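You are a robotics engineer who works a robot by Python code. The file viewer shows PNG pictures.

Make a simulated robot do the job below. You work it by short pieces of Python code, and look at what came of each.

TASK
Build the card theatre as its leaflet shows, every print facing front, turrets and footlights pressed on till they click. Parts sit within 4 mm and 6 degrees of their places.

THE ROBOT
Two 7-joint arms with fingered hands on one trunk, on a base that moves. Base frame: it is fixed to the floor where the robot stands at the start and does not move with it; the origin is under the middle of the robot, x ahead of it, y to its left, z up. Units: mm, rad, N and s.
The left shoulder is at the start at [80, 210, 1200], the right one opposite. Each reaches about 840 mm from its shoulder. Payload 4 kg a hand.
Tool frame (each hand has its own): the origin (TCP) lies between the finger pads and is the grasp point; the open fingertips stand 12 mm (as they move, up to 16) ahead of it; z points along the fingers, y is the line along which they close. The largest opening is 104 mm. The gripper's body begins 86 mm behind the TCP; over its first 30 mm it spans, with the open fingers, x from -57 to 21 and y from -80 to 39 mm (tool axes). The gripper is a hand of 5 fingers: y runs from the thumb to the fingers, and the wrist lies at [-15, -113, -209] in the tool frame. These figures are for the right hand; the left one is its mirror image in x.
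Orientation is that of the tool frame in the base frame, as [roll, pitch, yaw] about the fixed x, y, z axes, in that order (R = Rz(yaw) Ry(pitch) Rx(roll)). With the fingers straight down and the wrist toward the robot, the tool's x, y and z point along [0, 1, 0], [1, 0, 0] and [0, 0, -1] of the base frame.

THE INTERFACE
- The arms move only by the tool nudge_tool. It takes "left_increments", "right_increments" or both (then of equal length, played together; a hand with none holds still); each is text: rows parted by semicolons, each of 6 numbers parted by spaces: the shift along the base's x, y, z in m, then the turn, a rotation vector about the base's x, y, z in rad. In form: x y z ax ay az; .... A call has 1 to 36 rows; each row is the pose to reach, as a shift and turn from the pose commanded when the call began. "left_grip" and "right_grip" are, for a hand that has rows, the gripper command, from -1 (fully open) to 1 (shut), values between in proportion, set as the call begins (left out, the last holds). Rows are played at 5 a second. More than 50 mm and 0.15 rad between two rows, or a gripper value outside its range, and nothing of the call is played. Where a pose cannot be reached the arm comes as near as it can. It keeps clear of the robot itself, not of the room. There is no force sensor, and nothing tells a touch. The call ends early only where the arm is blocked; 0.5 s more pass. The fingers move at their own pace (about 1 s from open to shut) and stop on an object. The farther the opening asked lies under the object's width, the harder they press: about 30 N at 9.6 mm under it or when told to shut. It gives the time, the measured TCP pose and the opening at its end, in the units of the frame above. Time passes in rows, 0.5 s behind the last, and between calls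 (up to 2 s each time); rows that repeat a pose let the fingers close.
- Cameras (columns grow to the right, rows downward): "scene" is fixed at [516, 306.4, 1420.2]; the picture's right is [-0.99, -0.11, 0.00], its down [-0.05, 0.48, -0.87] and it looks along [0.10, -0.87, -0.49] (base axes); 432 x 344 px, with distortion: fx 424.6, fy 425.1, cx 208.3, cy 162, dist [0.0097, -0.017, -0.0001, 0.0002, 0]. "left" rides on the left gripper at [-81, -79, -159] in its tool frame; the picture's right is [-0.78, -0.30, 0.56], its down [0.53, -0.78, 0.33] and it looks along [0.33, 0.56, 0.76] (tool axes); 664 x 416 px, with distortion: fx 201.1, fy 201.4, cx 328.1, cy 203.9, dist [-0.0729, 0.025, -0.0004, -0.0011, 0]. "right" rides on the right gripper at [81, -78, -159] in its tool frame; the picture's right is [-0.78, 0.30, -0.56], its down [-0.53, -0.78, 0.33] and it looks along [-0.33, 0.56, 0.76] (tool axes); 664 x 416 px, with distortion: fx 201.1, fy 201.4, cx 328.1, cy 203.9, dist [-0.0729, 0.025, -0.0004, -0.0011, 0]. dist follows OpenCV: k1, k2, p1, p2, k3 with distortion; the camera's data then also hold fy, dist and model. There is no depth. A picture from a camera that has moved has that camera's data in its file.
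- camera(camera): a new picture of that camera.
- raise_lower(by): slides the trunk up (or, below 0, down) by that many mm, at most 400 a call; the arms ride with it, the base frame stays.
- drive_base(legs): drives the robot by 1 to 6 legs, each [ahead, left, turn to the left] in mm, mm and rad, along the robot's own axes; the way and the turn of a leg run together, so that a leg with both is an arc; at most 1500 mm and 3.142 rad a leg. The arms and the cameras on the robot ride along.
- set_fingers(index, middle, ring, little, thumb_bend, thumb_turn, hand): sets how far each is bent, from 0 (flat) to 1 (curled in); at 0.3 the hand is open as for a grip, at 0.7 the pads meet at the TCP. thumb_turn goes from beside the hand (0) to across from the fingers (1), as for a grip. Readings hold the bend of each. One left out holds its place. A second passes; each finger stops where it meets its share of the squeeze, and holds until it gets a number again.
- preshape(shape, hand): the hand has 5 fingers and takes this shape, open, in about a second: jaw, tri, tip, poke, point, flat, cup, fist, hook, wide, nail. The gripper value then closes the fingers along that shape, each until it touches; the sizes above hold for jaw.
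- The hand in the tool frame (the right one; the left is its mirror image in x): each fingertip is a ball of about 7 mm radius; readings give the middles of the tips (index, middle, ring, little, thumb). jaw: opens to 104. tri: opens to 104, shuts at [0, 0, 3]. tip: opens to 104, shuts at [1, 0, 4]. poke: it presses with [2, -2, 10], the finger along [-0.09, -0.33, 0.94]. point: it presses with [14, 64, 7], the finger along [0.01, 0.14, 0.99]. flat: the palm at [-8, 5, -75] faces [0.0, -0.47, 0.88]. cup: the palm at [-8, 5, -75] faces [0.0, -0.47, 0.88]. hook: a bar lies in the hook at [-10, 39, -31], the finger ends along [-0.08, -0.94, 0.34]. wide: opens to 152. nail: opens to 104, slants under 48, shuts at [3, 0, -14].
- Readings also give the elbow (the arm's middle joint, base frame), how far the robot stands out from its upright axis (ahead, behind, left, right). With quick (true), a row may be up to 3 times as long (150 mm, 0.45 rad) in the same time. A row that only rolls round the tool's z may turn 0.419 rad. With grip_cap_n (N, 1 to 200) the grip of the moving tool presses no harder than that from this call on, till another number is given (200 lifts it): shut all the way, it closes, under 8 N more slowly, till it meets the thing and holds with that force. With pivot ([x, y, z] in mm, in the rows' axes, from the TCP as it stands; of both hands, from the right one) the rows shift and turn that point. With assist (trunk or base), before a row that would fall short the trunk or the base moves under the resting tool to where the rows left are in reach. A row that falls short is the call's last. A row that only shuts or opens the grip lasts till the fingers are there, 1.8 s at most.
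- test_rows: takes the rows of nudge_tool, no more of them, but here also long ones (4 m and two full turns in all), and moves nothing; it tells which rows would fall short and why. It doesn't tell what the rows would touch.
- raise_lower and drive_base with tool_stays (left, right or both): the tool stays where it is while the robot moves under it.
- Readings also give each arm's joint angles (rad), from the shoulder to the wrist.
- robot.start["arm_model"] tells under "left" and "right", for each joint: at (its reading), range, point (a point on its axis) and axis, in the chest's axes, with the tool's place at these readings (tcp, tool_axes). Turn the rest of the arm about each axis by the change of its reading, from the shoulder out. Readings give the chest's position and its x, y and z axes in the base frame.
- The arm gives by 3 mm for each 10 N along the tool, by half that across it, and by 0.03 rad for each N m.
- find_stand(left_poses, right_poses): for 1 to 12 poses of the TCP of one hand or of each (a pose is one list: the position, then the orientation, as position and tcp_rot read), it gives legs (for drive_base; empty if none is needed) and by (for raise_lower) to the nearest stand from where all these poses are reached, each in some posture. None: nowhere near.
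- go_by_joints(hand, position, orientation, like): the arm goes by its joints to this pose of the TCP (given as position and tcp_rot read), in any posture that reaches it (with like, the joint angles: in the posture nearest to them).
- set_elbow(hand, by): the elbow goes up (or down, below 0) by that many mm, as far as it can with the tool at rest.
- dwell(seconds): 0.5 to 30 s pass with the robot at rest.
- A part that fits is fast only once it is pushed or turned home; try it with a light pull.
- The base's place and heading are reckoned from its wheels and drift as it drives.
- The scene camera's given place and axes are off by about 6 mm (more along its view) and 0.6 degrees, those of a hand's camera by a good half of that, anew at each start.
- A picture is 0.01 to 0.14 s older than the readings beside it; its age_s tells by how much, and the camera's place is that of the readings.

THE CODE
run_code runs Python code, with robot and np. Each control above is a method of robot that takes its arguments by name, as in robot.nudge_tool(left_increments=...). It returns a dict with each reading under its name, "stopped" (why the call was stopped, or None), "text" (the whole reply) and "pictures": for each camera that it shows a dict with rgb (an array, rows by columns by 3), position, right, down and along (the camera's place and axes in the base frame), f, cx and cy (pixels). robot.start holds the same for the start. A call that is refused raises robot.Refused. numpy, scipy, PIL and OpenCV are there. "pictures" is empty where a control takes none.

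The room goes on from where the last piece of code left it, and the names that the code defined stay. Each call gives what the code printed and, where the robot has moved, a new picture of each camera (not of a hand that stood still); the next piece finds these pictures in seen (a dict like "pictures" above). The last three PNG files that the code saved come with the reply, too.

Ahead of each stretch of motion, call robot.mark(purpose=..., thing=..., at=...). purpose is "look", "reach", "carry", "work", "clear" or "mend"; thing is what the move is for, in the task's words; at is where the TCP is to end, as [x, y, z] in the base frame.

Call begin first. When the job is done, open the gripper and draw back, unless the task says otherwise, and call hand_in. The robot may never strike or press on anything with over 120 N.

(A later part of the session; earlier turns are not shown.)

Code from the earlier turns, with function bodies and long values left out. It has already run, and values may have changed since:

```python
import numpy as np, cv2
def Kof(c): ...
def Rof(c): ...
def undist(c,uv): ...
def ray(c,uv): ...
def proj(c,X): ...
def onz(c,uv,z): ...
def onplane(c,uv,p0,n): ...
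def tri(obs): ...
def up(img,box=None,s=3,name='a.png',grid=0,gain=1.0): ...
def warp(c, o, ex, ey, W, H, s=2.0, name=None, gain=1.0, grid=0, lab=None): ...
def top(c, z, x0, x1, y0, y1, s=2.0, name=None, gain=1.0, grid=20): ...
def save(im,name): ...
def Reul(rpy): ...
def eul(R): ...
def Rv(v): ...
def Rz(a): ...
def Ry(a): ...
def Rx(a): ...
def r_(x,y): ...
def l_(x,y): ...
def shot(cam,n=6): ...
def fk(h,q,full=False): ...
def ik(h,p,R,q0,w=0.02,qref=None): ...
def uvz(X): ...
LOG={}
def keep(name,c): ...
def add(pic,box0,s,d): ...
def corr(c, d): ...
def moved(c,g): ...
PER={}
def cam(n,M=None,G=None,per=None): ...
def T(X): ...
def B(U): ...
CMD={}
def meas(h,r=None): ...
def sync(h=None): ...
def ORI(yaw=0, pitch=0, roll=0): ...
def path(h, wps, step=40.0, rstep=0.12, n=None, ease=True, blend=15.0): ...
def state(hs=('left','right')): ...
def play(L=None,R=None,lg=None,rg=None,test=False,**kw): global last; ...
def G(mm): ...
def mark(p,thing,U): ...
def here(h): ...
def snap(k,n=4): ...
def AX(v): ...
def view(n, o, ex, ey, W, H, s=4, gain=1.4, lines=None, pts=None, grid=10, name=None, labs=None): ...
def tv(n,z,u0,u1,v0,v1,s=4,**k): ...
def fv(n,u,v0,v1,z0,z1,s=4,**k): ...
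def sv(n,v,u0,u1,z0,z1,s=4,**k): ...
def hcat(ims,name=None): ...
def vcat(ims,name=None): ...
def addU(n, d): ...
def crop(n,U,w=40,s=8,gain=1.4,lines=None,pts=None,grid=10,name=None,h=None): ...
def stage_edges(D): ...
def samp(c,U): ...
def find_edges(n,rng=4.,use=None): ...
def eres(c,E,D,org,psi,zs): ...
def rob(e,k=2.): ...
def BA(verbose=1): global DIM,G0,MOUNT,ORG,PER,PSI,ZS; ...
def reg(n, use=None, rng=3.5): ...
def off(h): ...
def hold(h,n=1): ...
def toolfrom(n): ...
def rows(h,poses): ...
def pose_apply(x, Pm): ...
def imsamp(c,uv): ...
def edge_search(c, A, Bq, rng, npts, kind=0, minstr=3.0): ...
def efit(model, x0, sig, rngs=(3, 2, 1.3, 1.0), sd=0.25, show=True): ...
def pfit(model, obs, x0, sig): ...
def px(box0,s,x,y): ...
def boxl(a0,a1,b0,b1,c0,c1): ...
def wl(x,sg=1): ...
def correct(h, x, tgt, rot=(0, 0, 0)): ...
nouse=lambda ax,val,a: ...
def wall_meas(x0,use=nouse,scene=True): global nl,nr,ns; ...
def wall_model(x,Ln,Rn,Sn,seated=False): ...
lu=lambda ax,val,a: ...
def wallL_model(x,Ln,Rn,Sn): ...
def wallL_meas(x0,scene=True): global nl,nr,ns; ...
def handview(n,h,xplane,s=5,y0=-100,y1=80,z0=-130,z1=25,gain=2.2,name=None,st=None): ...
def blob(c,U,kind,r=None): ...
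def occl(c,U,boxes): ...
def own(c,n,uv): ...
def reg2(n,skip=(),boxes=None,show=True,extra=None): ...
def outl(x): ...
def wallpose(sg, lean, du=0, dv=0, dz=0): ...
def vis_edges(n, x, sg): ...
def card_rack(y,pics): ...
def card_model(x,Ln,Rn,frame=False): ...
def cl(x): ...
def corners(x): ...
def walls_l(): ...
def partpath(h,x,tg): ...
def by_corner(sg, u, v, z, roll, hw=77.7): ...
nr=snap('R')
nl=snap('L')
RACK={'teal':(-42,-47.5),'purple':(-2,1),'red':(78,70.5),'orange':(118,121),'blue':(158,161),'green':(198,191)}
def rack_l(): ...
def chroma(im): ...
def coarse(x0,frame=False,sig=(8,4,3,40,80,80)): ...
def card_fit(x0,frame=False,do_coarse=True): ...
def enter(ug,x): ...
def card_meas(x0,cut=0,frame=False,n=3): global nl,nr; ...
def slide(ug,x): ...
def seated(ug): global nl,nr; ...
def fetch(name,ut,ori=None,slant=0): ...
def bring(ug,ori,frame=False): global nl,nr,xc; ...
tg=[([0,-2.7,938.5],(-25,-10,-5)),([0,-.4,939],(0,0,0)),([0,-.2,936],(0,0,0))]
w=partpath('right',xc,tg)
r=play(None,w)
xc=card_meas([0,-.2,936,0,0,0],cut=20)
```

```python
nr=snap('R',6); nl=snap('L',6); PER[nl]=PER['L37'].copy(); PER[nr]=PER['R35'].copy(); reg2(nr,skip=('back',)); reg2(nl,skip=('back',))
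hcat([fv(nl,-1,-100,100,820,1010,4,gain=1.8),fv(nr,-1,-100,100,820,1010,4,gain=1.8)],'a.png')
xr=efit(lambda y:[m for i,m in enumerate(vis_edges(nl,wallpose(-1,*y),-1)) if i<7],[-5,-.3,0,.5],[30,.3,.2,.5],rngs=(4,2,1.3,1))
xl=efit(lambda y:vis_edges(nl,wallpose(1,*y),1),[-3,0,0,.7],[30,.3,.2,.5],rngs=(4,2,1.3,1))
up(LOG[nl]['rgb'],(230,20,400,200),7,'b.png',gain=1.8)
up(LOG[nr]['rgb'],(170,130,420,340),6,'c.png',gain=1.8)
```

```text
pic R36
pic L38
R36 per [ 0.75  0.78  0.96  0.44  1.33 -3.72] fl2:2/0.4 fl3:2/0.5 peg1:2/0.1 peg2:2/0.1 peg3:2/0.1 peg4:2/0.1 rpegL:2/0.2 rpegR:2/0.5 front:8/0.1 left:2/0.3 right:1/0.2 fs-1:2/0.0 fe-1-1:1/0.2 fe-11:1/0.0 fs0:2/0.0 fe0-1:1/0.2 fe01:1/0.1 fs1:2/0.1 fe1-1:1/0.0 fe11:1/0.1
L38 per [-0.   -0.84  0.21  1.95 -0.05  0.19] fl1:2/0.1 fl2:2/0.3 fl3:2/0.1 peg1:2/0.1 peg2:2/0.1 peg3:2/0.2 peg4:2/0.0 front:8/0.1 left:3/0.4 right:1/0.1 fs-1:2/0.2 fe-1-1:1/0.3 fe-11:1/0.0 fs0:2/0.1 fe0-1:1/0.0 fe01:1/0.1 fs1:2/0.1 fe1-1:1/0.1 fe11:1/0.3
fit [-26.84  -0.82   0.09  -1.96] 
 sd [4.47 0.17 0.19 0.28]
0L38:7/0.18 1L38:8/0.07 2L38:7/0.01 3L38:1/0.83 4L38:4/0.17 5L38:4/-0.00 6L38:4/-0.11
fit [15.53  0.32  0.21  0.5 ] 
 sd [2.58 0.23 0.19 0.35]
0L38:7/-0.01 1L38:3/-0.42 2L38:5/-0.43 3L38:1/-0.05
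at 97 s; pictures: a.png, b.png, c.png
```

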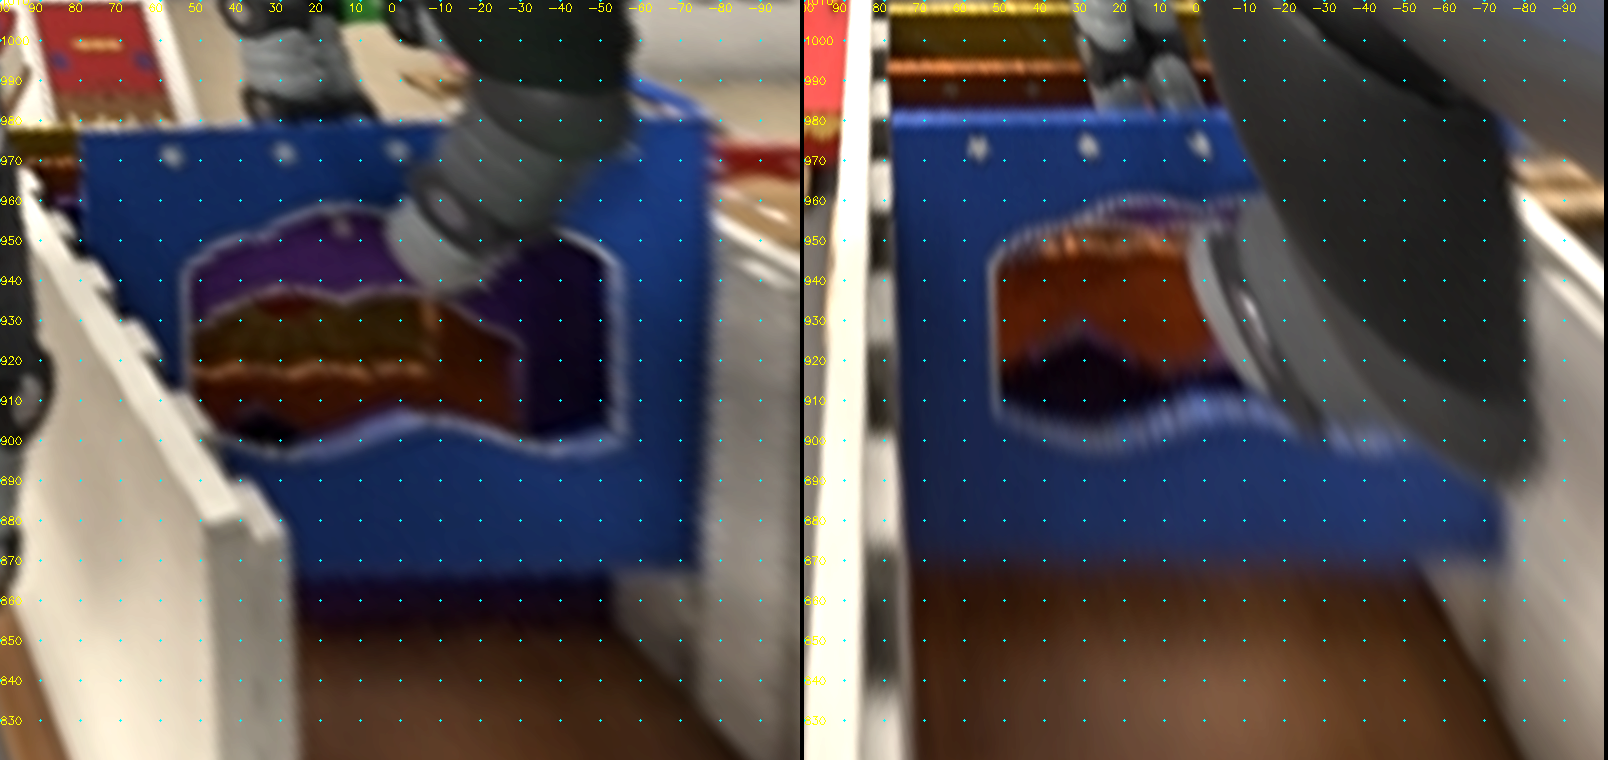

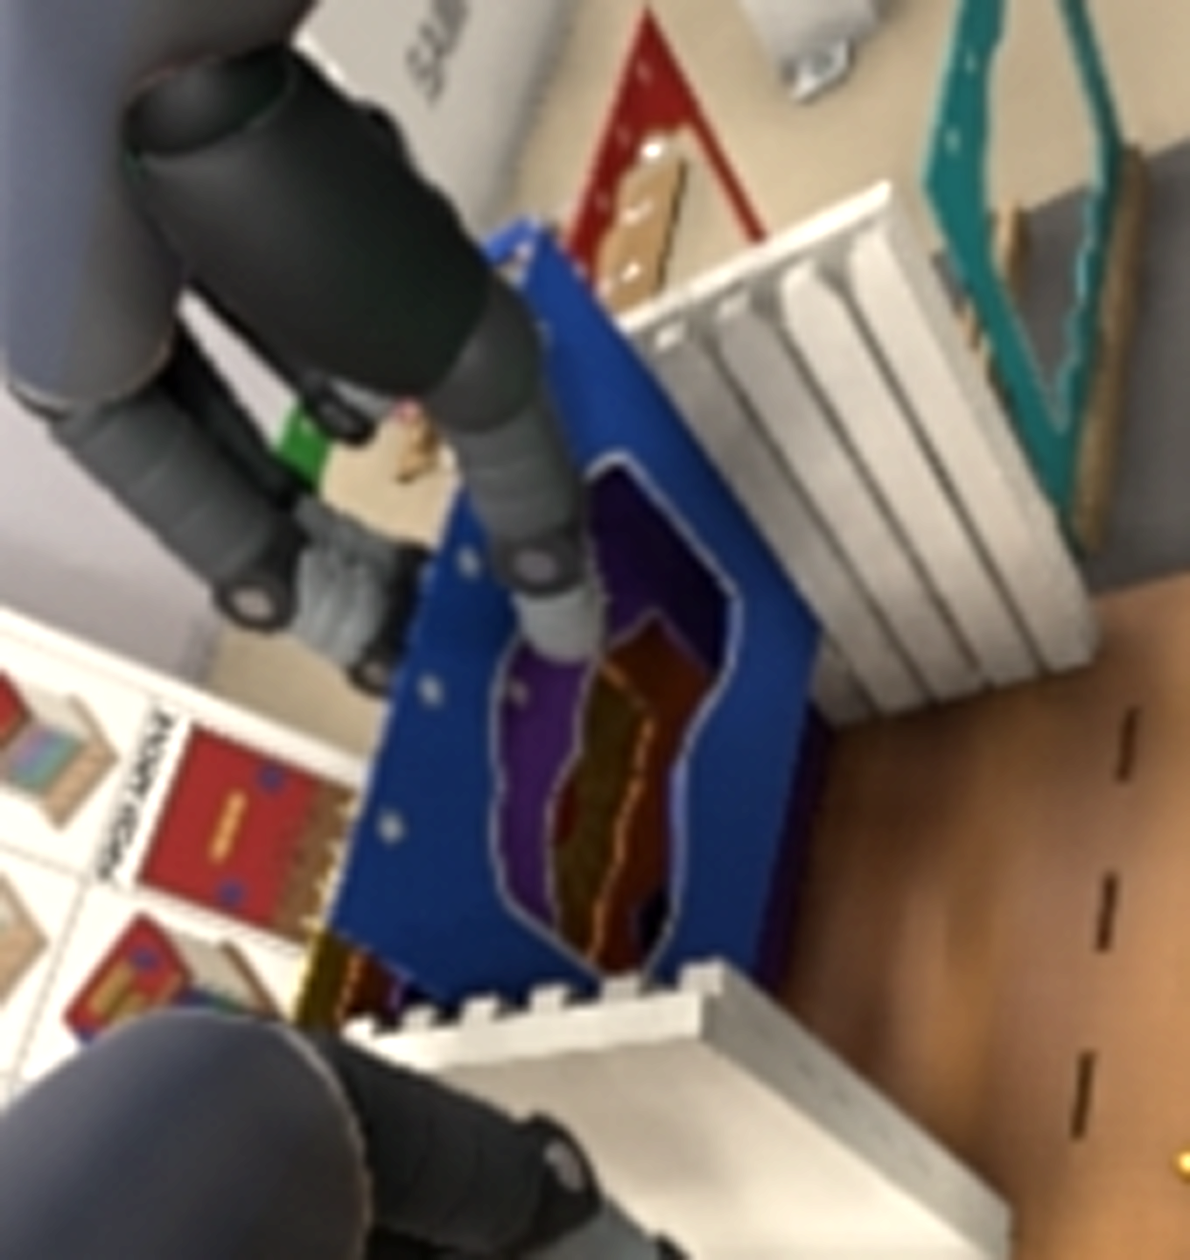

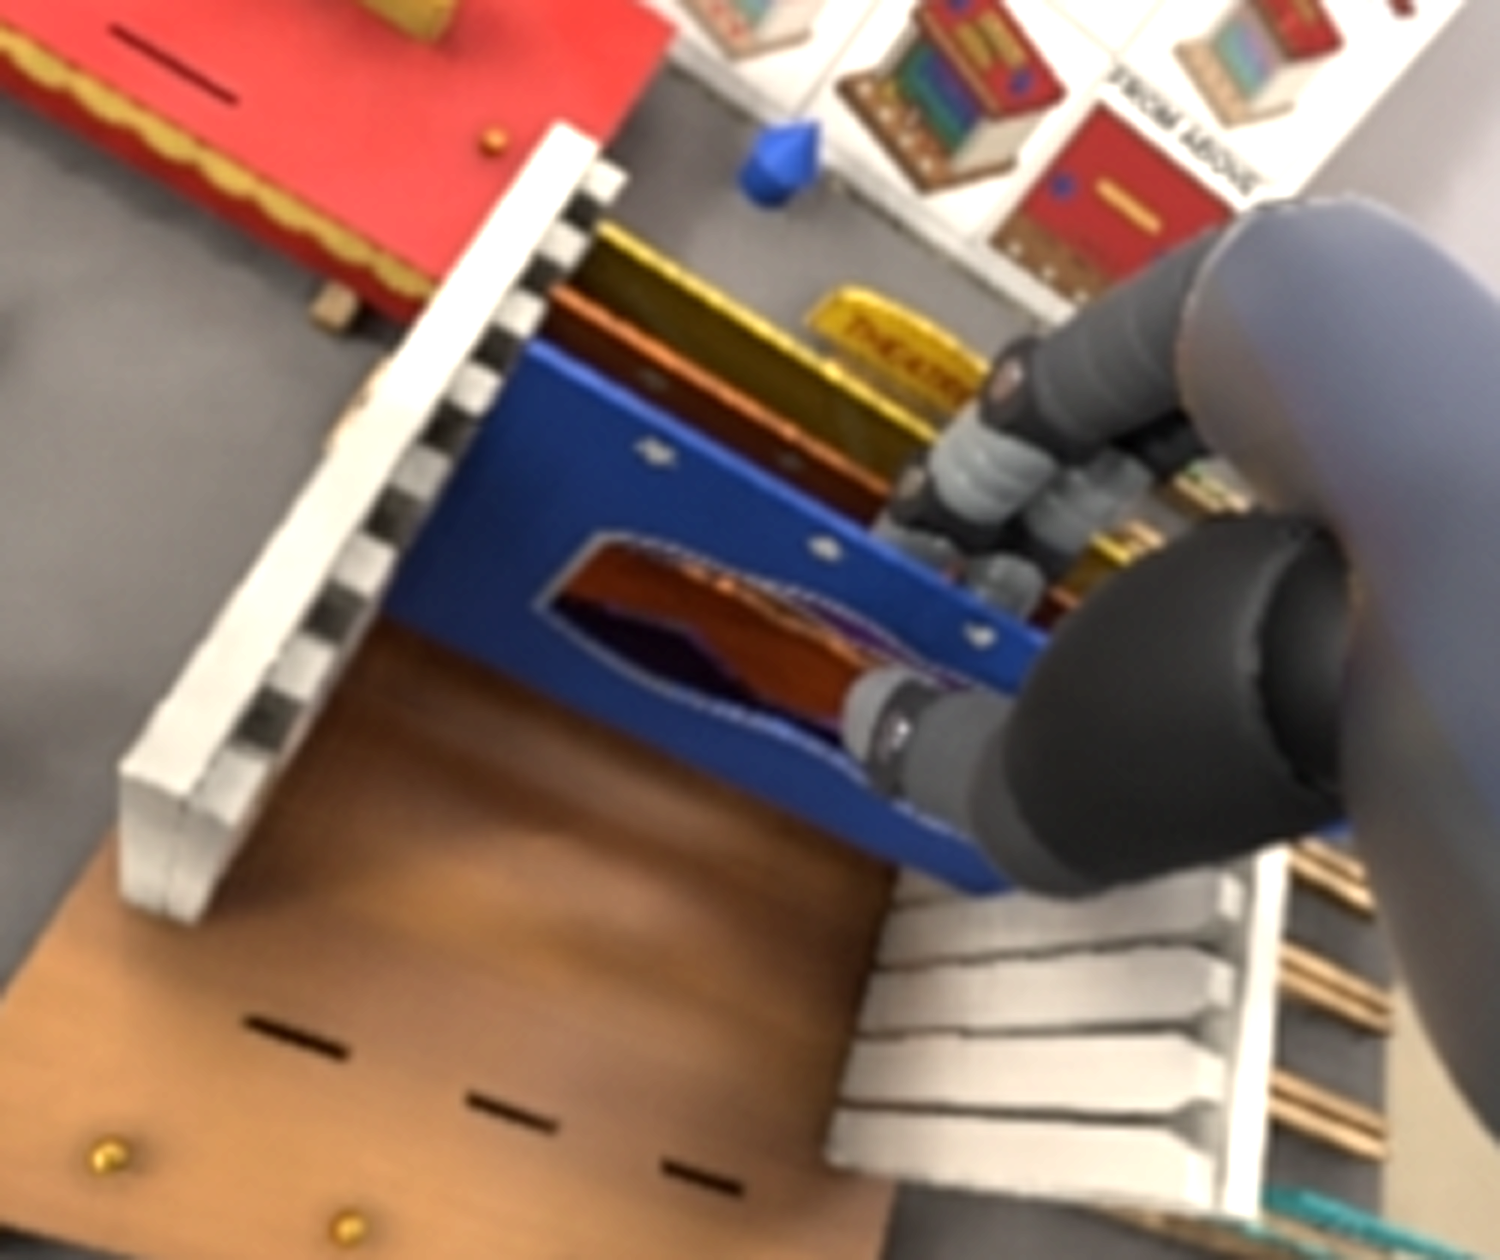

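```python
def stuck_model(x):
    hw,H=x[6:8]; M=[]
    a=lambda n,A,Bq,k:M.append((n,pose_apply(x,A),pose_apply(x,Bq),k,0))
    a(nl,[1,hw-3,H],[1,42,H],5); a(nl,[1,hw,H-3],[1,hw,H-14],2); a(nl,[-1,-hw,H-5],[-1,-hw,H-25],3); a(nl,[-1,20,0],[-1,-68,0],10)
    a(nr,[1,hw-3,H],[1,-5,H],10); a(nr,[-1,hw-8,0],[-1,-68,0],14); a(nr,[0,hw,H-3],[0,hw,H-25],3)
    return M
xc=efit(stuck_model,np.r_[0,0,866.5,-15,0,0,77.8,113.7],[4,4,4,40,40,40,.1,.2],rngs=(3,2,1.3,1)); print(corners(xc),pose_apply(xc,[[0,77.8,113.7],[0,-77.8,113.7]]))
xl=efit(lambda y:vis_edges(nl,wallpose(1,*y),1)+vis_edges(nr,wallpose(1,*y),1),[-42,0,0,.7],[30,.5,.3,1],rngs=(3,2,1.3,1))
xr=efit(lambda y:[m for i,m in enumerate(vis_edges(nl,wallpose(-1,*y),-1)) if 0<i<7]+[m for i,m in enumerate(vis_edges(nr,wallpose(-1,*y),-1)) if 0<i<7],[-30,-.3,0,.5],[30,.5,.3,1],rngs=(3,2,1.3,1))
hcat([crop(nl,[0,0,900],85,4.5,lines=cl(xc)+walls_l(),grid=0),crop(nr,[0,0,900],120,3.5,lines=cl(xc)+walls_l(),grid=0)],'a.png')
for n in('L35','L36'): efit(lambda y:vis_edges(n,wallpose(1,*y),1),[-20,0,0,.7],[30,.3,.2,.5],rngs=(5,3,2,1.3,1))
```

```text
fit [  1.7   -5.02 863.73 -49.04   1.62 -20.53  77.84 113.65] 
 sd [0.16 0.44 0.28 4.41 1.51 2.41 0.1  0.19]
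0L38:5/-0.20 1L38:2/0.45 2L38:3/0.07 3L38:10/0.03 4R36:10/0.11 5R36:14/0.01 6R36:3/-0.74
[[  3.29  72.71 859.92]
 [  0.1  -82.74 867.55]] [[  3.53  78.24 973.48]
 [  0.34 -77.14 981.11]]
fit [-49.6    0.12  -0.18   0.48] 
 sd [1.15 0.09 0.12 0.2 ]
0L38:6/0.10 1L38:8/0.07 2L38:8/0.02 3L38:1/0.02 4R36:10/0.07 5R36:8/-0.09 6R36:5/0.38 7R36:1/-0.62
fit [-42.5   -0.26  -0.05   0.34] 
 sd [3.94 0.1  0.24 0.44]
0L38:8/0.06 1L38:7/0.01 2L38:1/-0.04 3L38:4/0.13 4L38:4/-0.01 5L38:4/-0.07 6R36:8/-0.09 7R36:3/0.01 8R36:1/0.17 9R36:4/0.06 10R36:4/-0.03 11R36:4/-0.05
fit [-5.09 -0.22 -0.12  0.62] 
 sd [2.16 0.2  0.17 0.33]
0L35:8/0.07 1L35:8/0.09 2L35:8/-0.03 3L35:1/-0.10
fit [-35.93  -0.11  -0.07   0.7 ] 
 sd [2.1  0.2  0.17 0.33]
0L36:7/0.05 1L36:8/0.07 2L36:8/-0.07 3L36:1/-0.14
at 97 s; pictures: a.png
```

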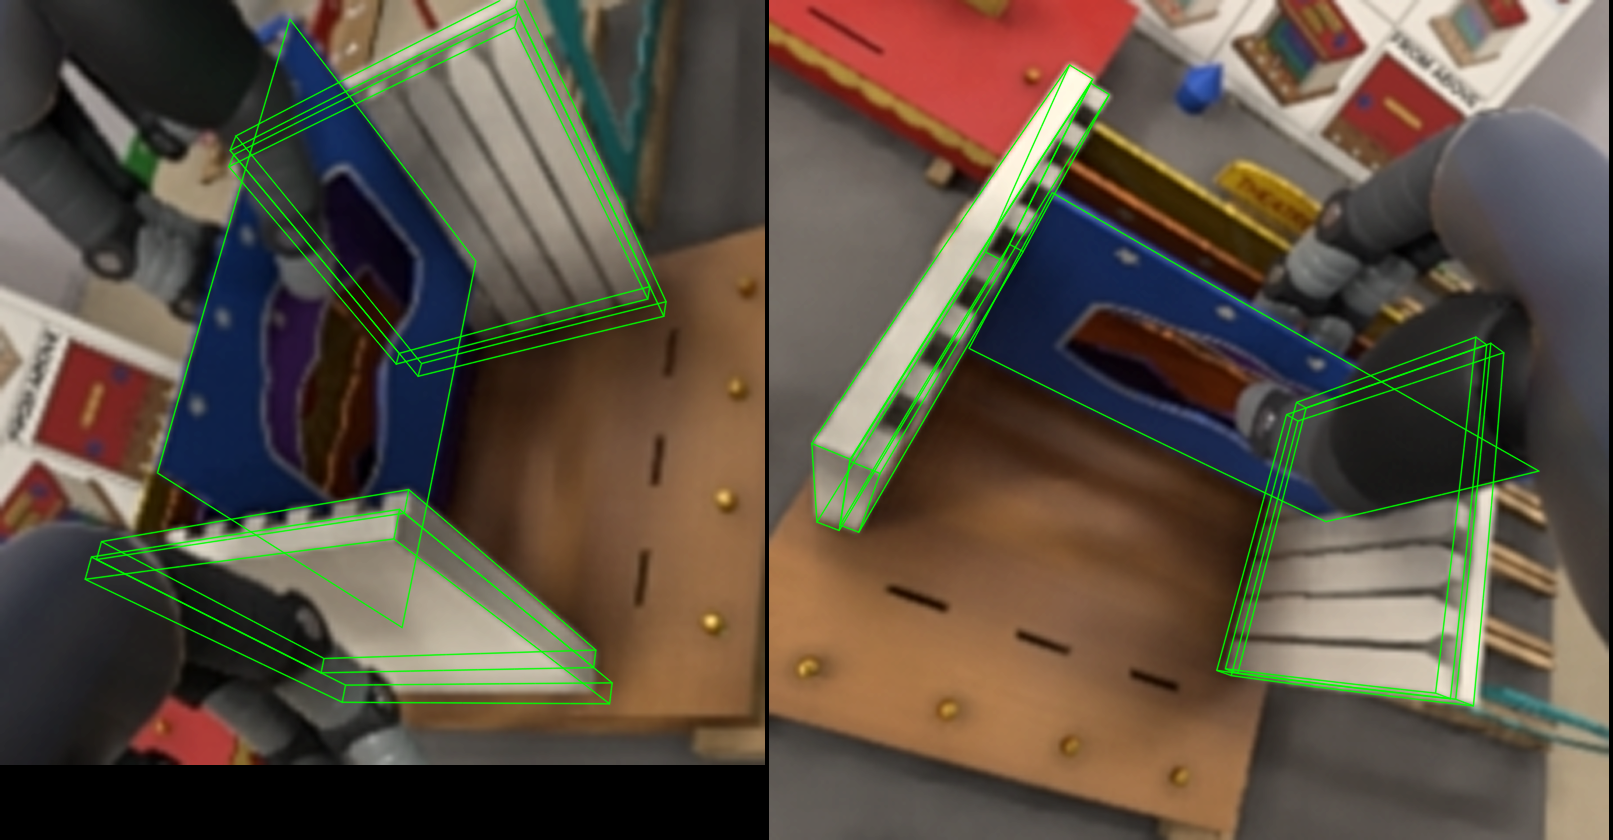

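```python
o=T(toolfrom(nr)[0])-here('right'); print(o,T(toolfrom(nr)[0]))
Rn=ORI(-1,4)
w=[(B(np.array(q)-o),R_) for q,R_ in (([1.5,2,960],CMD['right'][1]),([2.2,10,968],Rn),([2.7,24,973],Rn),([2.9,35,972.5],Rn))]
mark('mend','blue card',[2.9,35,972.5])
play(None,w,test=True)
r=play(None,w,rg=G(13))
r=play(None,hold('right'),rg=1,grip_cap_n=12); print(r['right_fingertips'])
def pair(n=3):
    global nl,nr
    pl,pr=PER[nl],PER[nr]
    nr=snap('R',n); nl=snap('L',n); PER[nl]=pl.copy(); PER[nr]=pr.copy(); reg2(nr,skip=('back',),show=False); reg2(nl,skip=('back',),show=False)
    print(PER[nl]*[1,1,1,1e3,1e3,1e3],PER[nr]*[1,1,1,1e3,1e3,1e3])
pair()
hcat([crop(nl,[0,0,930],85,4.5,lines=cl(xc),grid=0),crop(nr,[0,20,920],120,3.5,lines=cl(xc),grid=0)],'a.png');
```

```text
[-2.3  -1.05  1.33] [ -0.8   -0.93 957.55]
every row is in reach
right fingertips at the last pose, as now bent (base frame): [[681.0, -499.0, 970.0], [674.0, -515.0, 970.0], [647.0, -520.0, 1031.0], [641.0, -530.0, 1037.0], [657.0, -497.0, 969.0]]
t 98.3 chest z 1290.2
right at [  2.81  37.92 973.6 ] off [-2.39  1.87  2.43] rot off [-2.94  3.27 -0.17] gap 14.3 q [ 0.16  0.95 -1.43  1.67  0.25 -1.6   1.34] elb [-158. -267. 1112.]
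t 99.4 chest z 1289.7
right at [  2.33  37.26 972.4 ] off [-2.86  1.22  1.23] rot off [-1.91  5.25  0.83] gap 1.2 q [ 0.16  0.95 -1.43  1.67  0.25 -1.6   1.34] elb [-159. -265. 1114.]
[[9.4, 5.1, 3.8], [-8.4, 4.6, 3.4], [-25.8, -6.8, -57.4], [-36.0, -8.7, -63.2], [-0.5, -7.7, 2.6]]
pic R37
pic L39
[ 0.05 -0.98  0.21  2.03  0.12  0.04] [ 0.93  0.65  0.42  1.08  1.43 -2.76]
at 99 s; pictures: scene, right, a.png
```

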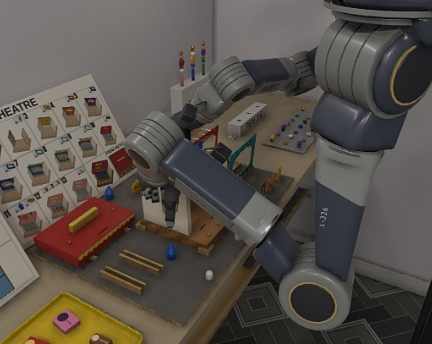

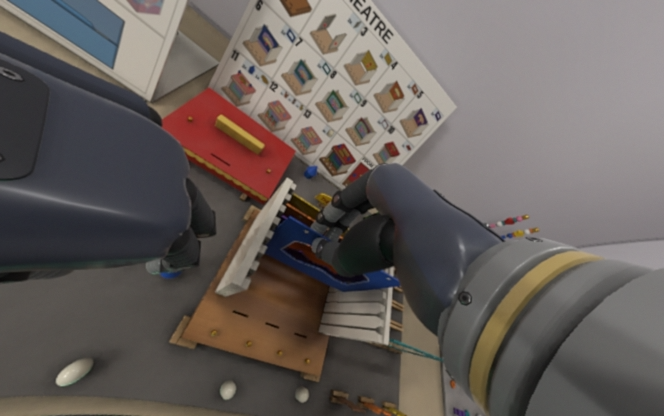

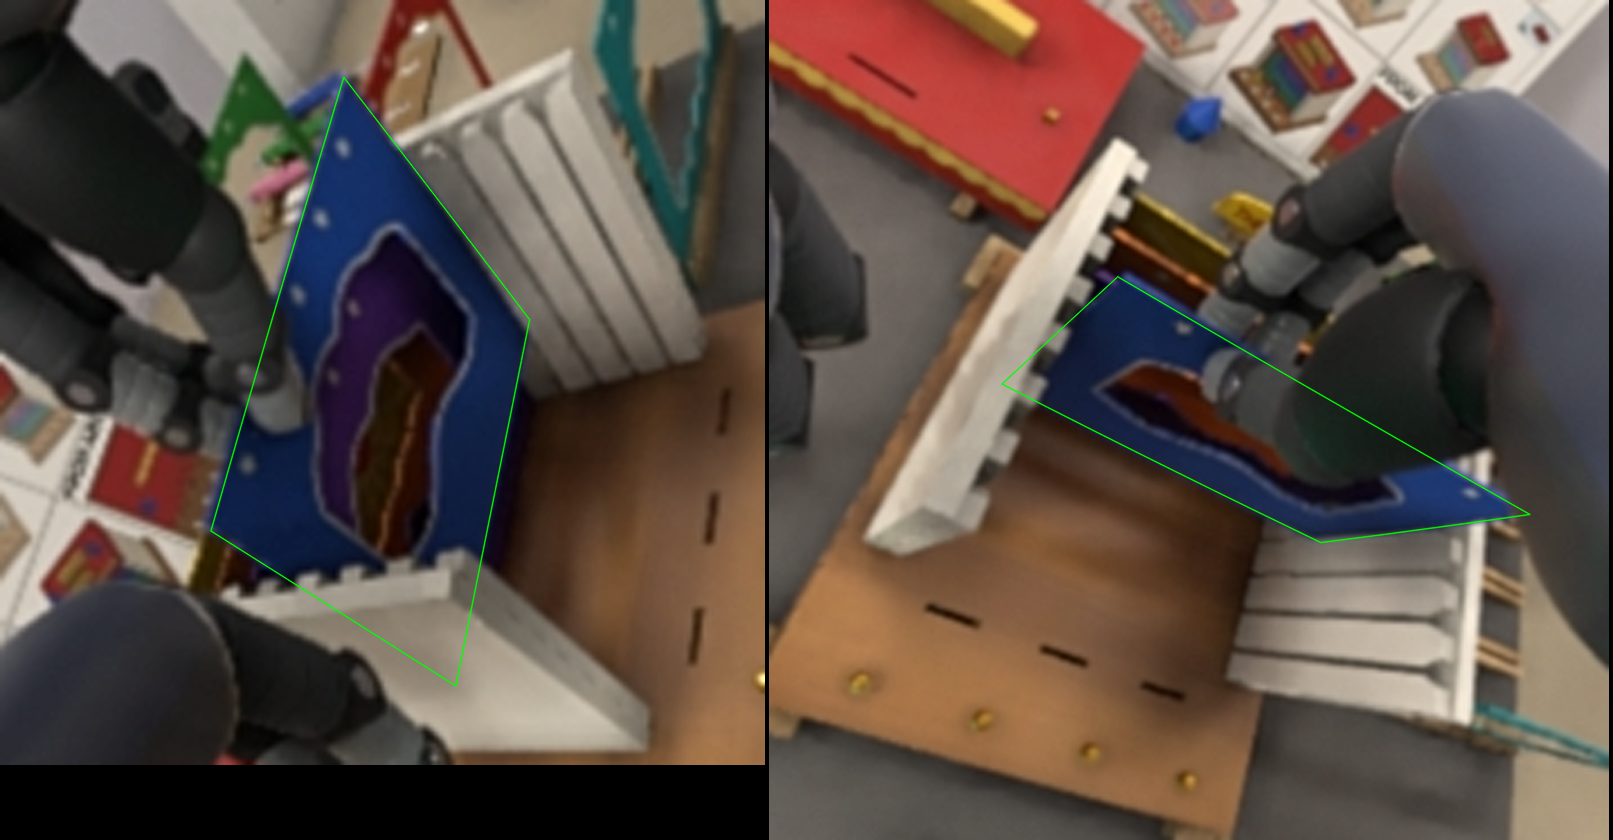

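```python
p=here('right'); Rc=CMD['right'][1]
w=[(B(p+d),Rc) for d in ([-1,0,-1],[-2,0,-1.5],[-3,0,-1.5],[-4,0,-1.5])]
mark('mend','blue card',p+[-4,0,-1.5])
r=play(None,w); print(r['right_fingertips'])
def stuck_model(x):
    hw,H=x[6:8]; M=[]
    a=lambda n,A,Bq,k:M.append((n,pose_apply(x,A),pose_apply(x,Bq),k,0))
    a(nl,[1,hw-3,H],[1,62,H],2); a(nl,[1,-10,H],[1,-hw+3,H],6); a(nl,[1,hw,H-3],[1,hw,H-14],2); a(nl,[-1,-hw,H-5],[-1,-hw,H-25],3); a(nl,[-1,20,0],[-1,-68,0],10)
    a(nr,[1,hw-3,H],[1,50,H],5); a(nr,[-1,30,0],[-1,-68,0],12); a(nr,[0,hw,H-3],[0,hw,H-20],3); a(nr,[-1,-hw,H-3],[-1,-hw,H-25],3)
    return M
def stuck_meas():
    global xc,xl,xr
    pair()
    xc=efit(stuck_model,xc,[4,4,4,40,40,40,.1,.2],rngs=(4,3,2,1.3,1)); print(corners(xc),pose_apply(xc,[[0,77.8,113.7],[0,-77.8,113.7]]))
    best=None
    xl=efit(lambda y:vis_edges(nl,wallpose(1,*y),1),[-25,0,0,.7],[30,.5,.3,1],rngs=(6,3,2,1.3,1))
    xr=efit(lambda y:[m for i,m in enumerate(vis_edges(nl,wallpose(-1,*y),-1)) if 0<i<7]+[m for i,m in enumerate(vis_edges(nr,wallpose(-1,*y),-1)) if 0<i<7],[-20,-.3,0,.5],[30,.5,.3,1],rngs=(4,3,2,1.3,1))
    hcat([crop(nl,[0,0,920],85,4.5,lines=cl(xc)+walls_l(),grid=0),crop(nr,[0,20,920],120,3.5,lines=cl(xc)+walls_l(),grid=0)],'a.png')
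stuck_meas()
```

```text
t 100.6 chest z 1289.8
right at [ -0.17  37.24 971.8 ] off [-1.37  1.19  2.13] rot off [-1.94  3.25  0.83] gap 0.5 q [ 0.17  0.94 -1.43  1.67  0.24 -1.61  1.35] elb [-163. -270. 1111.]
[[7.6, 5.0, 4.4], [-8.4, 4.6, 3.4], [-25.2, -5.5, -65.1], [-37.6, -5.0, -70.1], [0.3, -8.0, 2.1]]
pic R38
pic L40
[-0.05 -0.75 -0.06  1.99  0.13 -0.37] [ 0.17  1.04  0.14 -0.19 -0.33 -2.34]
fit [  2.54  -4.21 862.87 -36.92  -8.39 -23.02  77.86 113.56] 
 sd [0.16 0.45 0.26 3.32 1.86 2.05 0.1  0.19]
0L40:2/-0.10 1L40:6/-0.09 2L40:2/-0.08 3L40:3/0.03 4L40:10/0.03 5R38:4/0.09 6R38:12/-0.09 7R38:3/-0.05 8R38:3/0.06
[[  4.34  73.58 860.01]
 [  0.73 -81.99 865.74]] [[  3.44  77.73 973.63]
 [ -0.17 -77.73 979.35]]
fit [-26.3    1.98   0.01   7.34] 
 sd [3.38 0.32 0.26 0.6 ]
0L40:7/-0.27 1L40:8/-0.14 2L40:7/-0.21
fit [-39.34  -0.17  -0.22   0.56] 
 sd [4.02 0.1  0.25 0.45]
0L40:8/0.08 1L40:8/0.00 2L40:1/0.01 3L40:4/0.12 4L40:4/-0.02 5L40:4/-0.09 6R38:8/0.02 7R38:2/0.03 8R38:1/-0.09 9R38:4/0.03 10R38:4/0.05 11R38:4/0.05
at 101 s; pictures: scene, a.png
```

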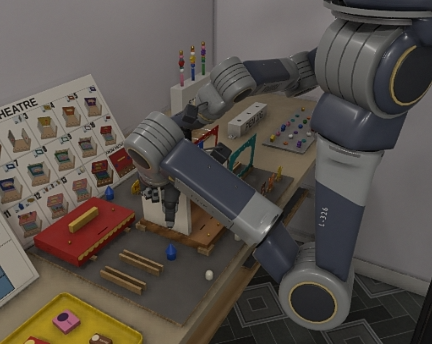

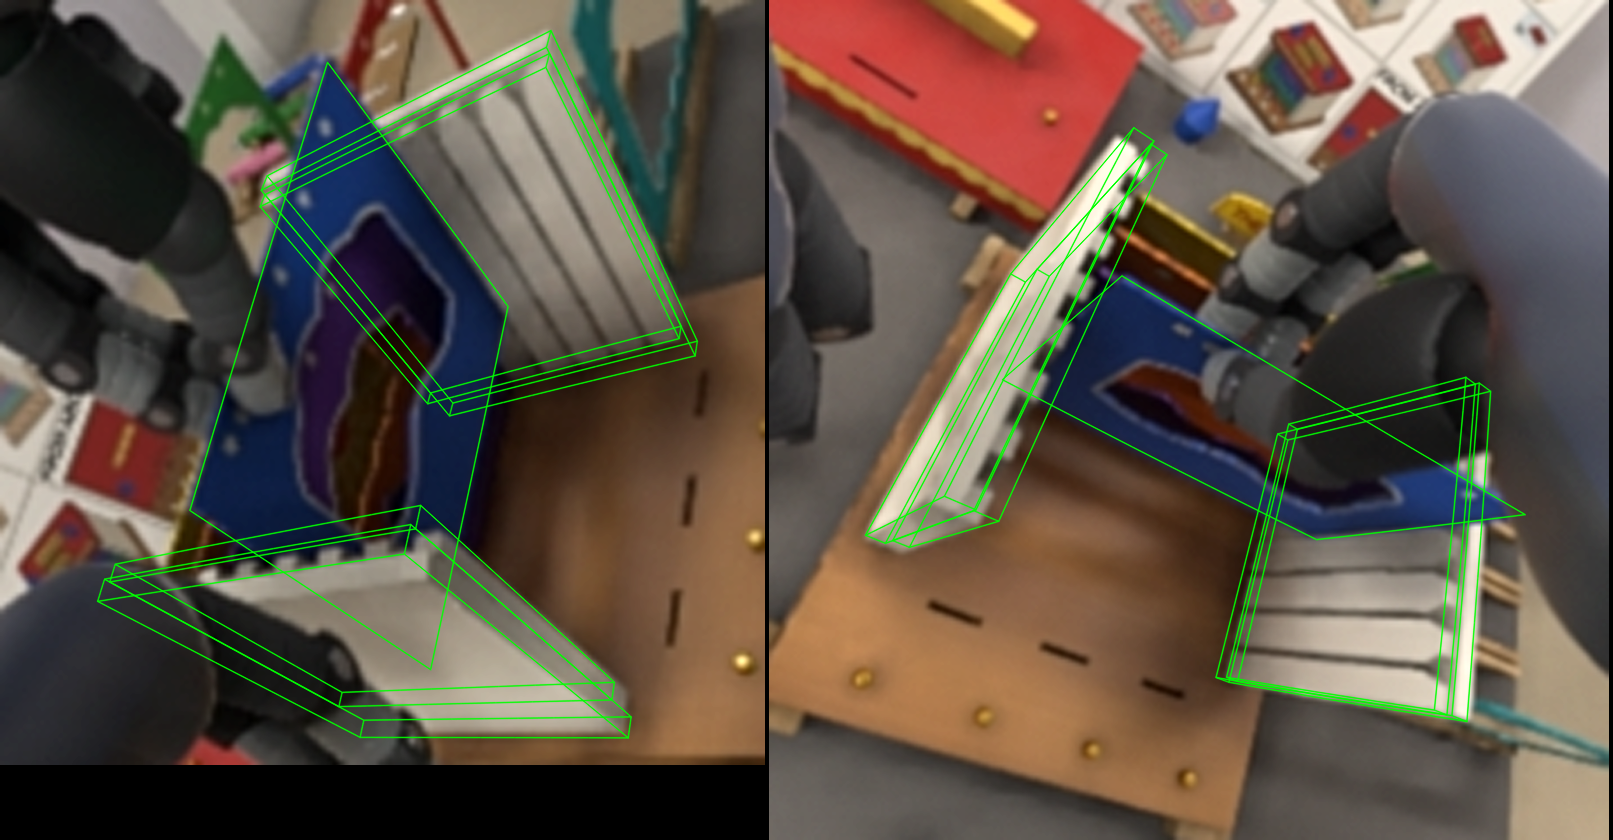

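```python
print(T(toolfrom('R37')[0]),T(toolfrom('R38')[0]))
xl=efit(lambda y:vis_edges(nl,wallpose(1,*y),1),[-50,0,0,.7],[30,.5,.3,1],rngs=(2,1.3,1))
a=LOG['L39']['f32'];b=LOG['L40']['f32']
d=np.clip(128+3*(b-a),0,255).astype(np.uint8)
hcat([up(d,(230,20,450,230),4,None),tv('R38',950,-30,40,55,105,8),tv('R36',950,-30,40,55,105,8)],'a.png');
```

```text
[  2.58  35.85 972.64] [ -0.88  36.47 971.4 ]
fit [-50.08  -0.06  -0.04   0.51] 
 sd [2.52 0.31 0.25 0.49]
0L40:5/0.08 1L40:8/0.09 2L40:8/-0.09 3L40:1/-0.16
at 101 s; pictures: a.png
```

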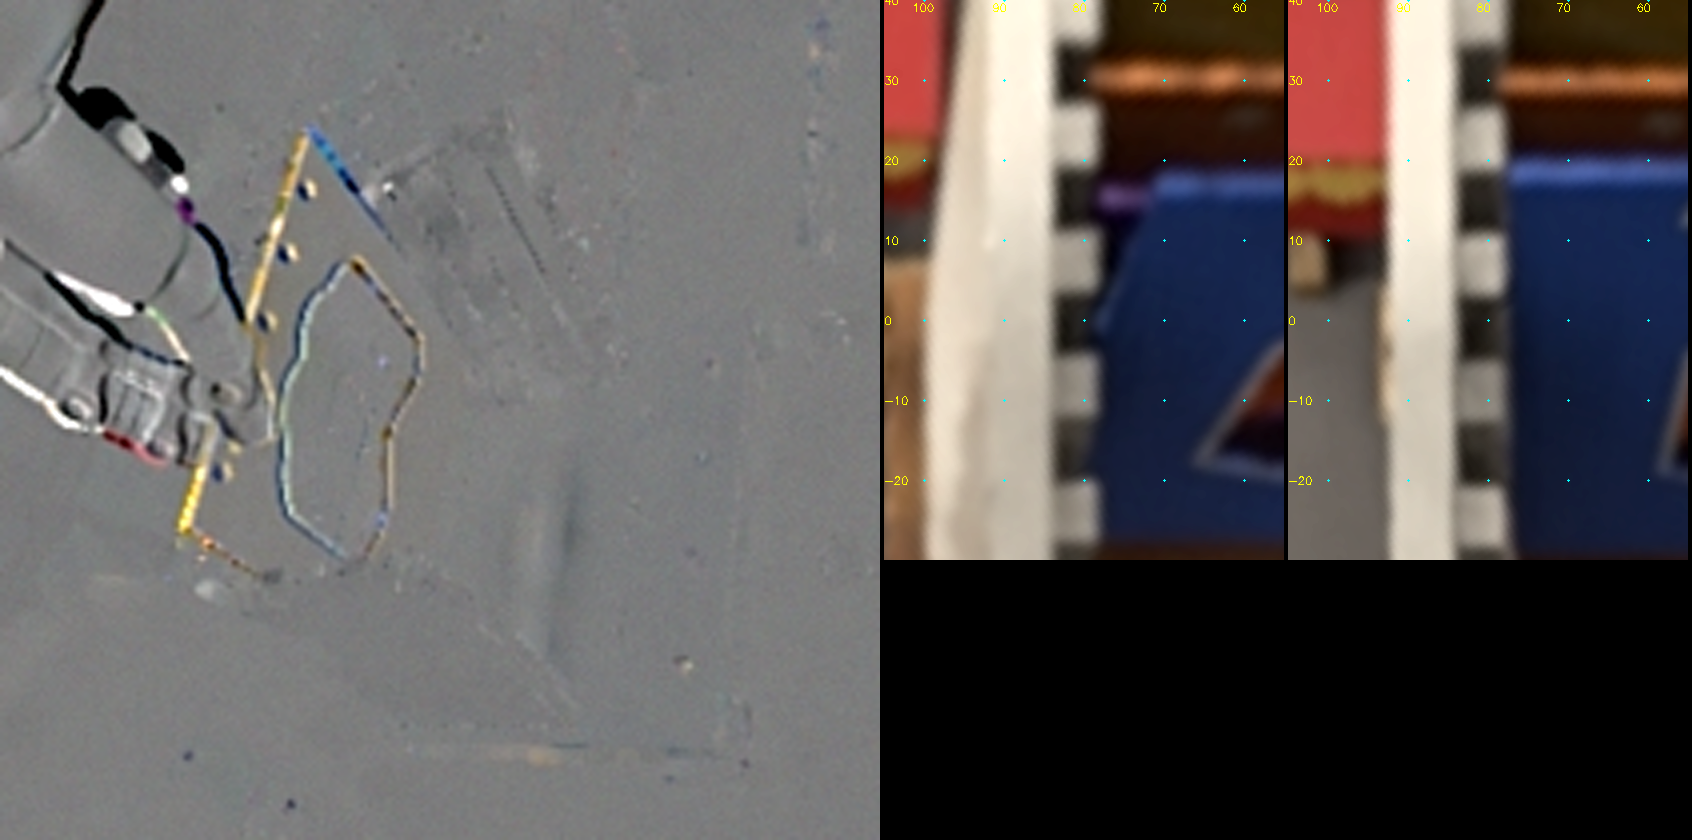

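```python
p=here('right'); Rc=CMD['right'][1]
w=[(B(p+d),Rc) for d in ([-.5,0,-.3],[-1.5,0,-.6],[-2.5,0,-.8],[-3.5,0,-.8])]
mark('mend','blue card',p+[-3.5,0,-.8])
r=play(None,w,grip_cap_n=18); print(r['right_fingertips'])
def stuck_meas(l0,r0):
    global xc,xl,xr
    prev=nl; pair(); print('tool',T(toolfrom(nr)[0]))
    xc=efit(stuck_model,xc,[4,4,4,40,40,40,.1,.2],rngs=(4,3,2,1.3,1)); print(corners(xc),pose_apply(xc,[[0,77.8,113.7],[0,-77.8,113.7]]))
    xl=efit(lambda y:vis_edges(nl,wallpose(1,*y),1),[l0,0,0,.6],[30,.3,.2,.3],rngs=(4,3,2,1.3,1))
    xr=efit(lambda y:[m for i,m in enumerate(vis_edges(nl,wallpose(-1,*y),-1)) if 0<i<7]+[m for i,m in enumerate(vis_edges(nr,wallpose(-1,*y),-1)) if 0<i<7],[r0,-.3,0,.5],[30,.3,.2,.3],rngs=(4,3,2,1.3,1))
    d=np.clip(128+2*(LOG[nl]['f32']-LOG[prev]['f32']),0,255).astype(np.uint8)
    hcat([crop(nl,[0,0,920],85,4.5,grid=0),up(d,(230,20,450,230),3.7,None)],'a.png')
    crop(nr,[0,20,920],120,4,grid=0,name='b.png')
stuck_meas(-45,-35)
```

```text
t 101.7 chest z 1290.4
right at [ -1.05  38.71 970.2 ] off [1.25 2.66 1.33] rot off [-1.    0.24 -1.17] gap 0.6 q [ 0.16  0.94 -1.44  1.68  0.24 -1.61  1.35] elb [-160. -266. 1111.]
[[10.3, 5.0, 3.0], [-11.2, 5.3, 2.9], [-25.2, -5.5, -65.1], [-37.6, -5.0, -70.1], [0.1, -4.9, 2.3]]
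pic R39
pic L41
[ 0.07 -0.27  0.02  0.73  0.39  0.59] [ 0.51  0.63  0.54  0.73  0.43 -1.88]
tool [ -0.93  37.73 969.97]
fit [  1.76  -3.04 863.85 -29.95 -14.47 -16.35  77.87 113.47] 
 sd [0.16 0.47 0.27 3.41 1.86 2.13 0.1  0.19]
0L41:2/-0.16 1L41:6/-0.10 2L41:2/0.52 3L41:3/0.13 4L41:10/0.06 5R39:5/0.17 6R39:12/-0.07 7R39:3/-0.25 8R39:3/-0.11
[[  3.05  74.79 861.53]
 [  0.47 -80.86 866.18]] [[  1.43  78.14 975.17]
 [ -1.15 -77.37 979.81]]
fit [-47.52   0.03  -0.02   0.65] 
 sd [1.9  0.18 0.17 0.25]
0L41:6/0.06 1L41:8/0.03 2L41:8/0.02 3L41:1/-0.15
fit [-39.13  -0.35  -0.03   0.52] 
 sd [3.7  0.09 0.18 0.26]
0L41:8/0.05 1L41:8/0.06 2L41:1/-0.10 3L41:4/0.06 4L41:4/0.01 5L41:4/-0.05 6R39:8/0.01 7R39:2/0.02 8R39:1/0.22 9R39:4/-0.00 10R39:4/0.04 11R39:4/-0.03
at 102 s; pictures: scene, a.png, b.png
```

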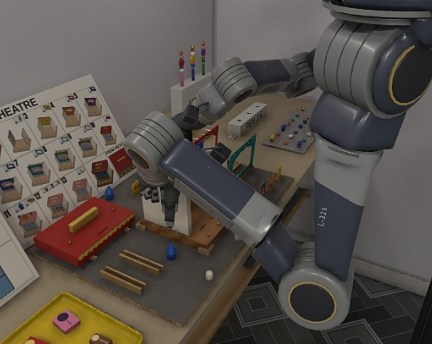

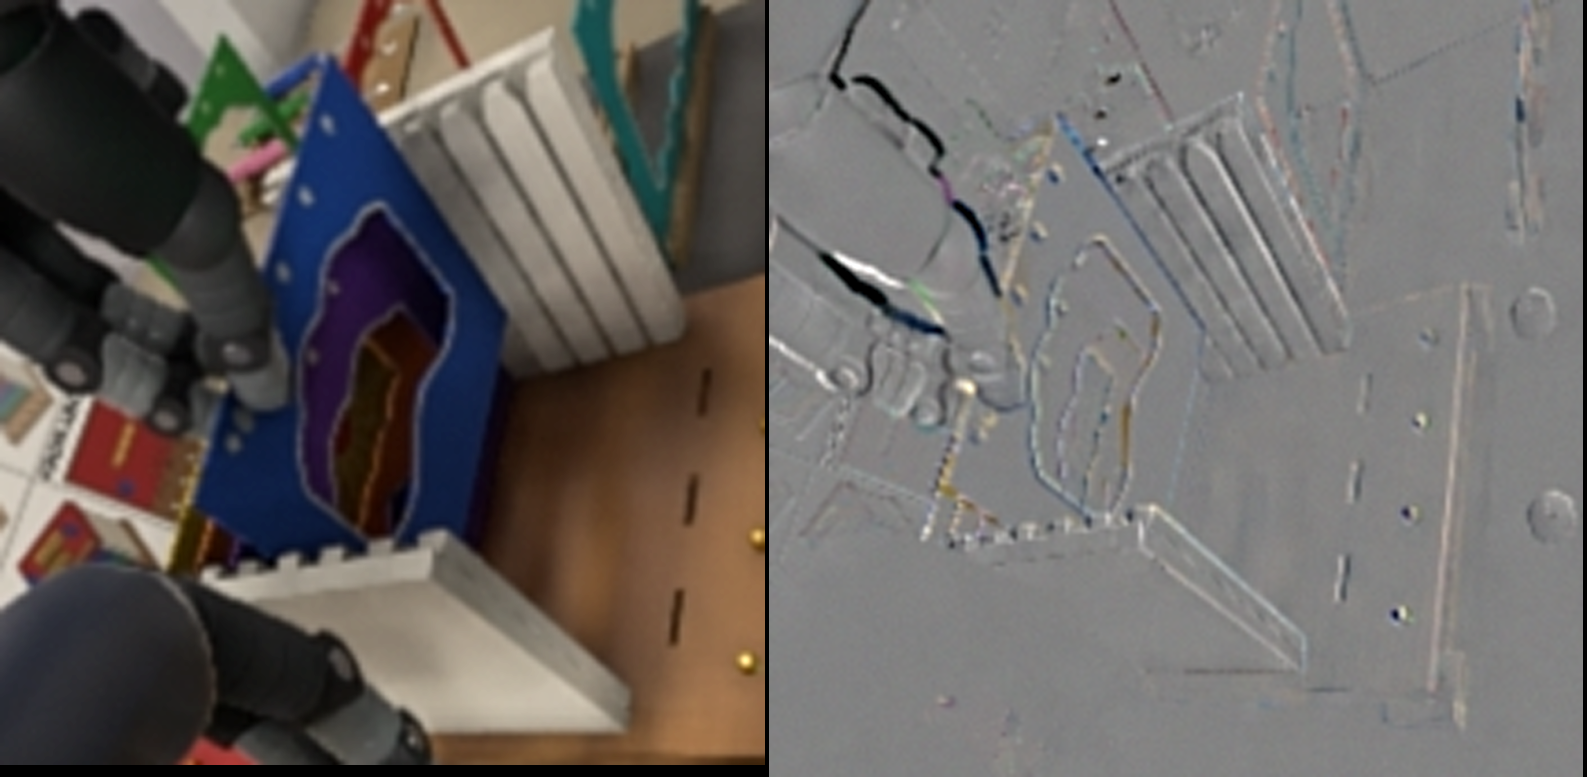

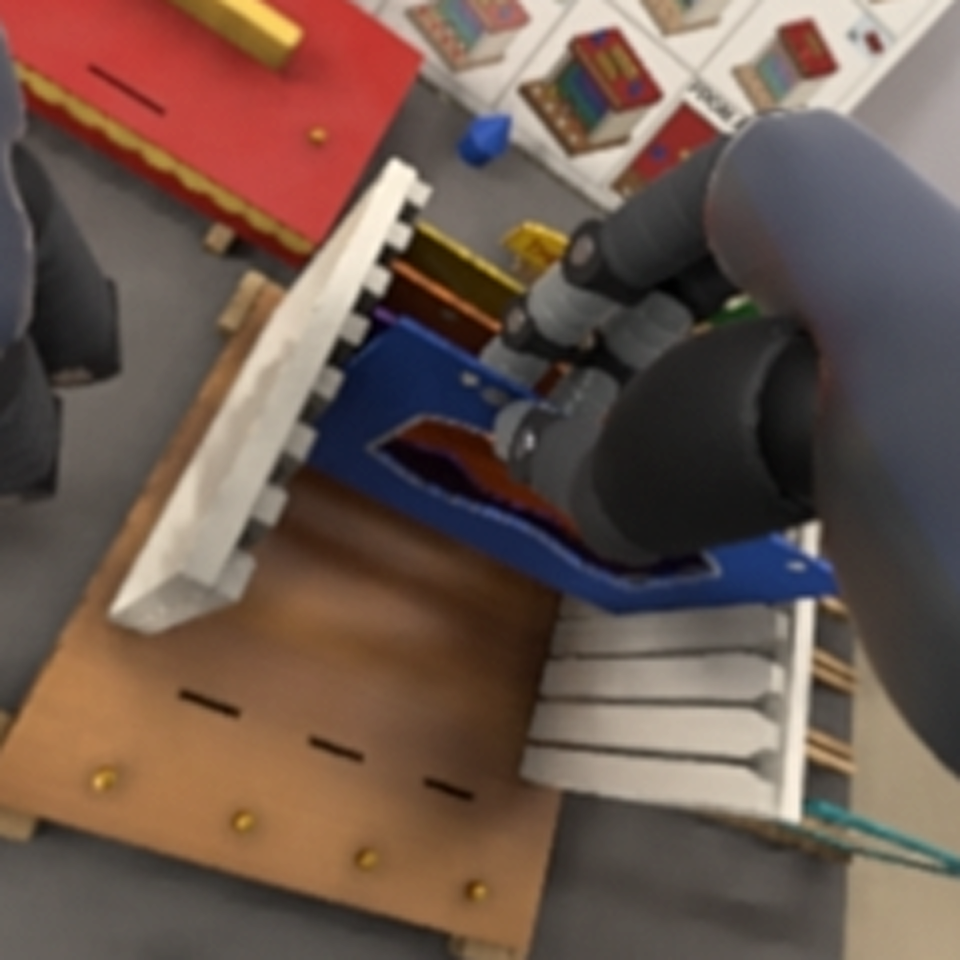

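```python
p=here('right'); Rc=CMD['right'][1]
w=[(B(p+d),Rc) for d in ([2,0,1.5],[3.4,0,3],[3.4,0,5],[3.4,0,7],[3.4,0,9])]
mark('mend','blue card',p+[3.4,0,9])
r=play(None,w,grip_cap_n=12); print(r['right_fingertips'])
xc[2]+=4
stuck_meas(-42,-35)
```

```text
t 102.9 chest z 1288.4
right at [ -0.43  37.56 977.9 ] off [-1.53  1.51  0.03] rot off [-0.9   6.24  1.83] gap 0.0 q [ 0.16  0.95 -1.42  1.68  0.25 -1.62  1.34] elb [-157. -265. 1111.]
[[8.0, 3.6, 2.6], [-9.0, 4.2, 3.6], [-25.2, -5.5, -65.1], [-37.6, -5.0, -70.1], [-0.1, -8.4, 2.0]]
pic R40
pic L42
[ 0.69 -0.08  0.12 -0.1   1.89  0.4 ] [ 0.92  0.02  0.38  2.09  0.86 -3.  ]
tool [  0.42  36.68 978.4 ]
fit [  1.28  -3.69 865.38 -28.22  -9.4  -21.15  77.88 113.32] 
 sd [0.16 0.46 0.27 3.43 1.84 2.01 0.1  0.19]
0L42:2/-0.21 1L42:6/-0.12 2L42:2/0.36 3L42:3/0.03 4L42:10/0.10 5R40:4/0.12 6R40:12/-0.10 7R40:3/-0.12 8R40:3/0.05
[[  2.94  74.13 863.19]
 [ -0.38 -81.52 867.57]] [[  1.9   77.28 976.84]
 [ -1.41 -78.23 981.21]]
fit [-32.96  -0.21   0.08   0.33] 
 sd [1.91 0.18 0.17 0.25]
0L42:7/0.01 1L42:8/-0.00 2L42:8/0.06 3L42:1/0.14
fit [-71.02  -0.79   0.26   0.35] 
 sd [4.19 0.1  0.19 0.28]
0L42:7/0.01 1L42:8/-0.00 2L42:1/0.43 3L42:4/0.22 4L42:4/0.16 5L42:4/0.17 6R40:8/0.20 7R40:2/0.77 9R40:4/-0.05 10R40:4/0.09 11R40:4/-0.03
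at 103 s; pictures: scene, right, a.png, b.png
```

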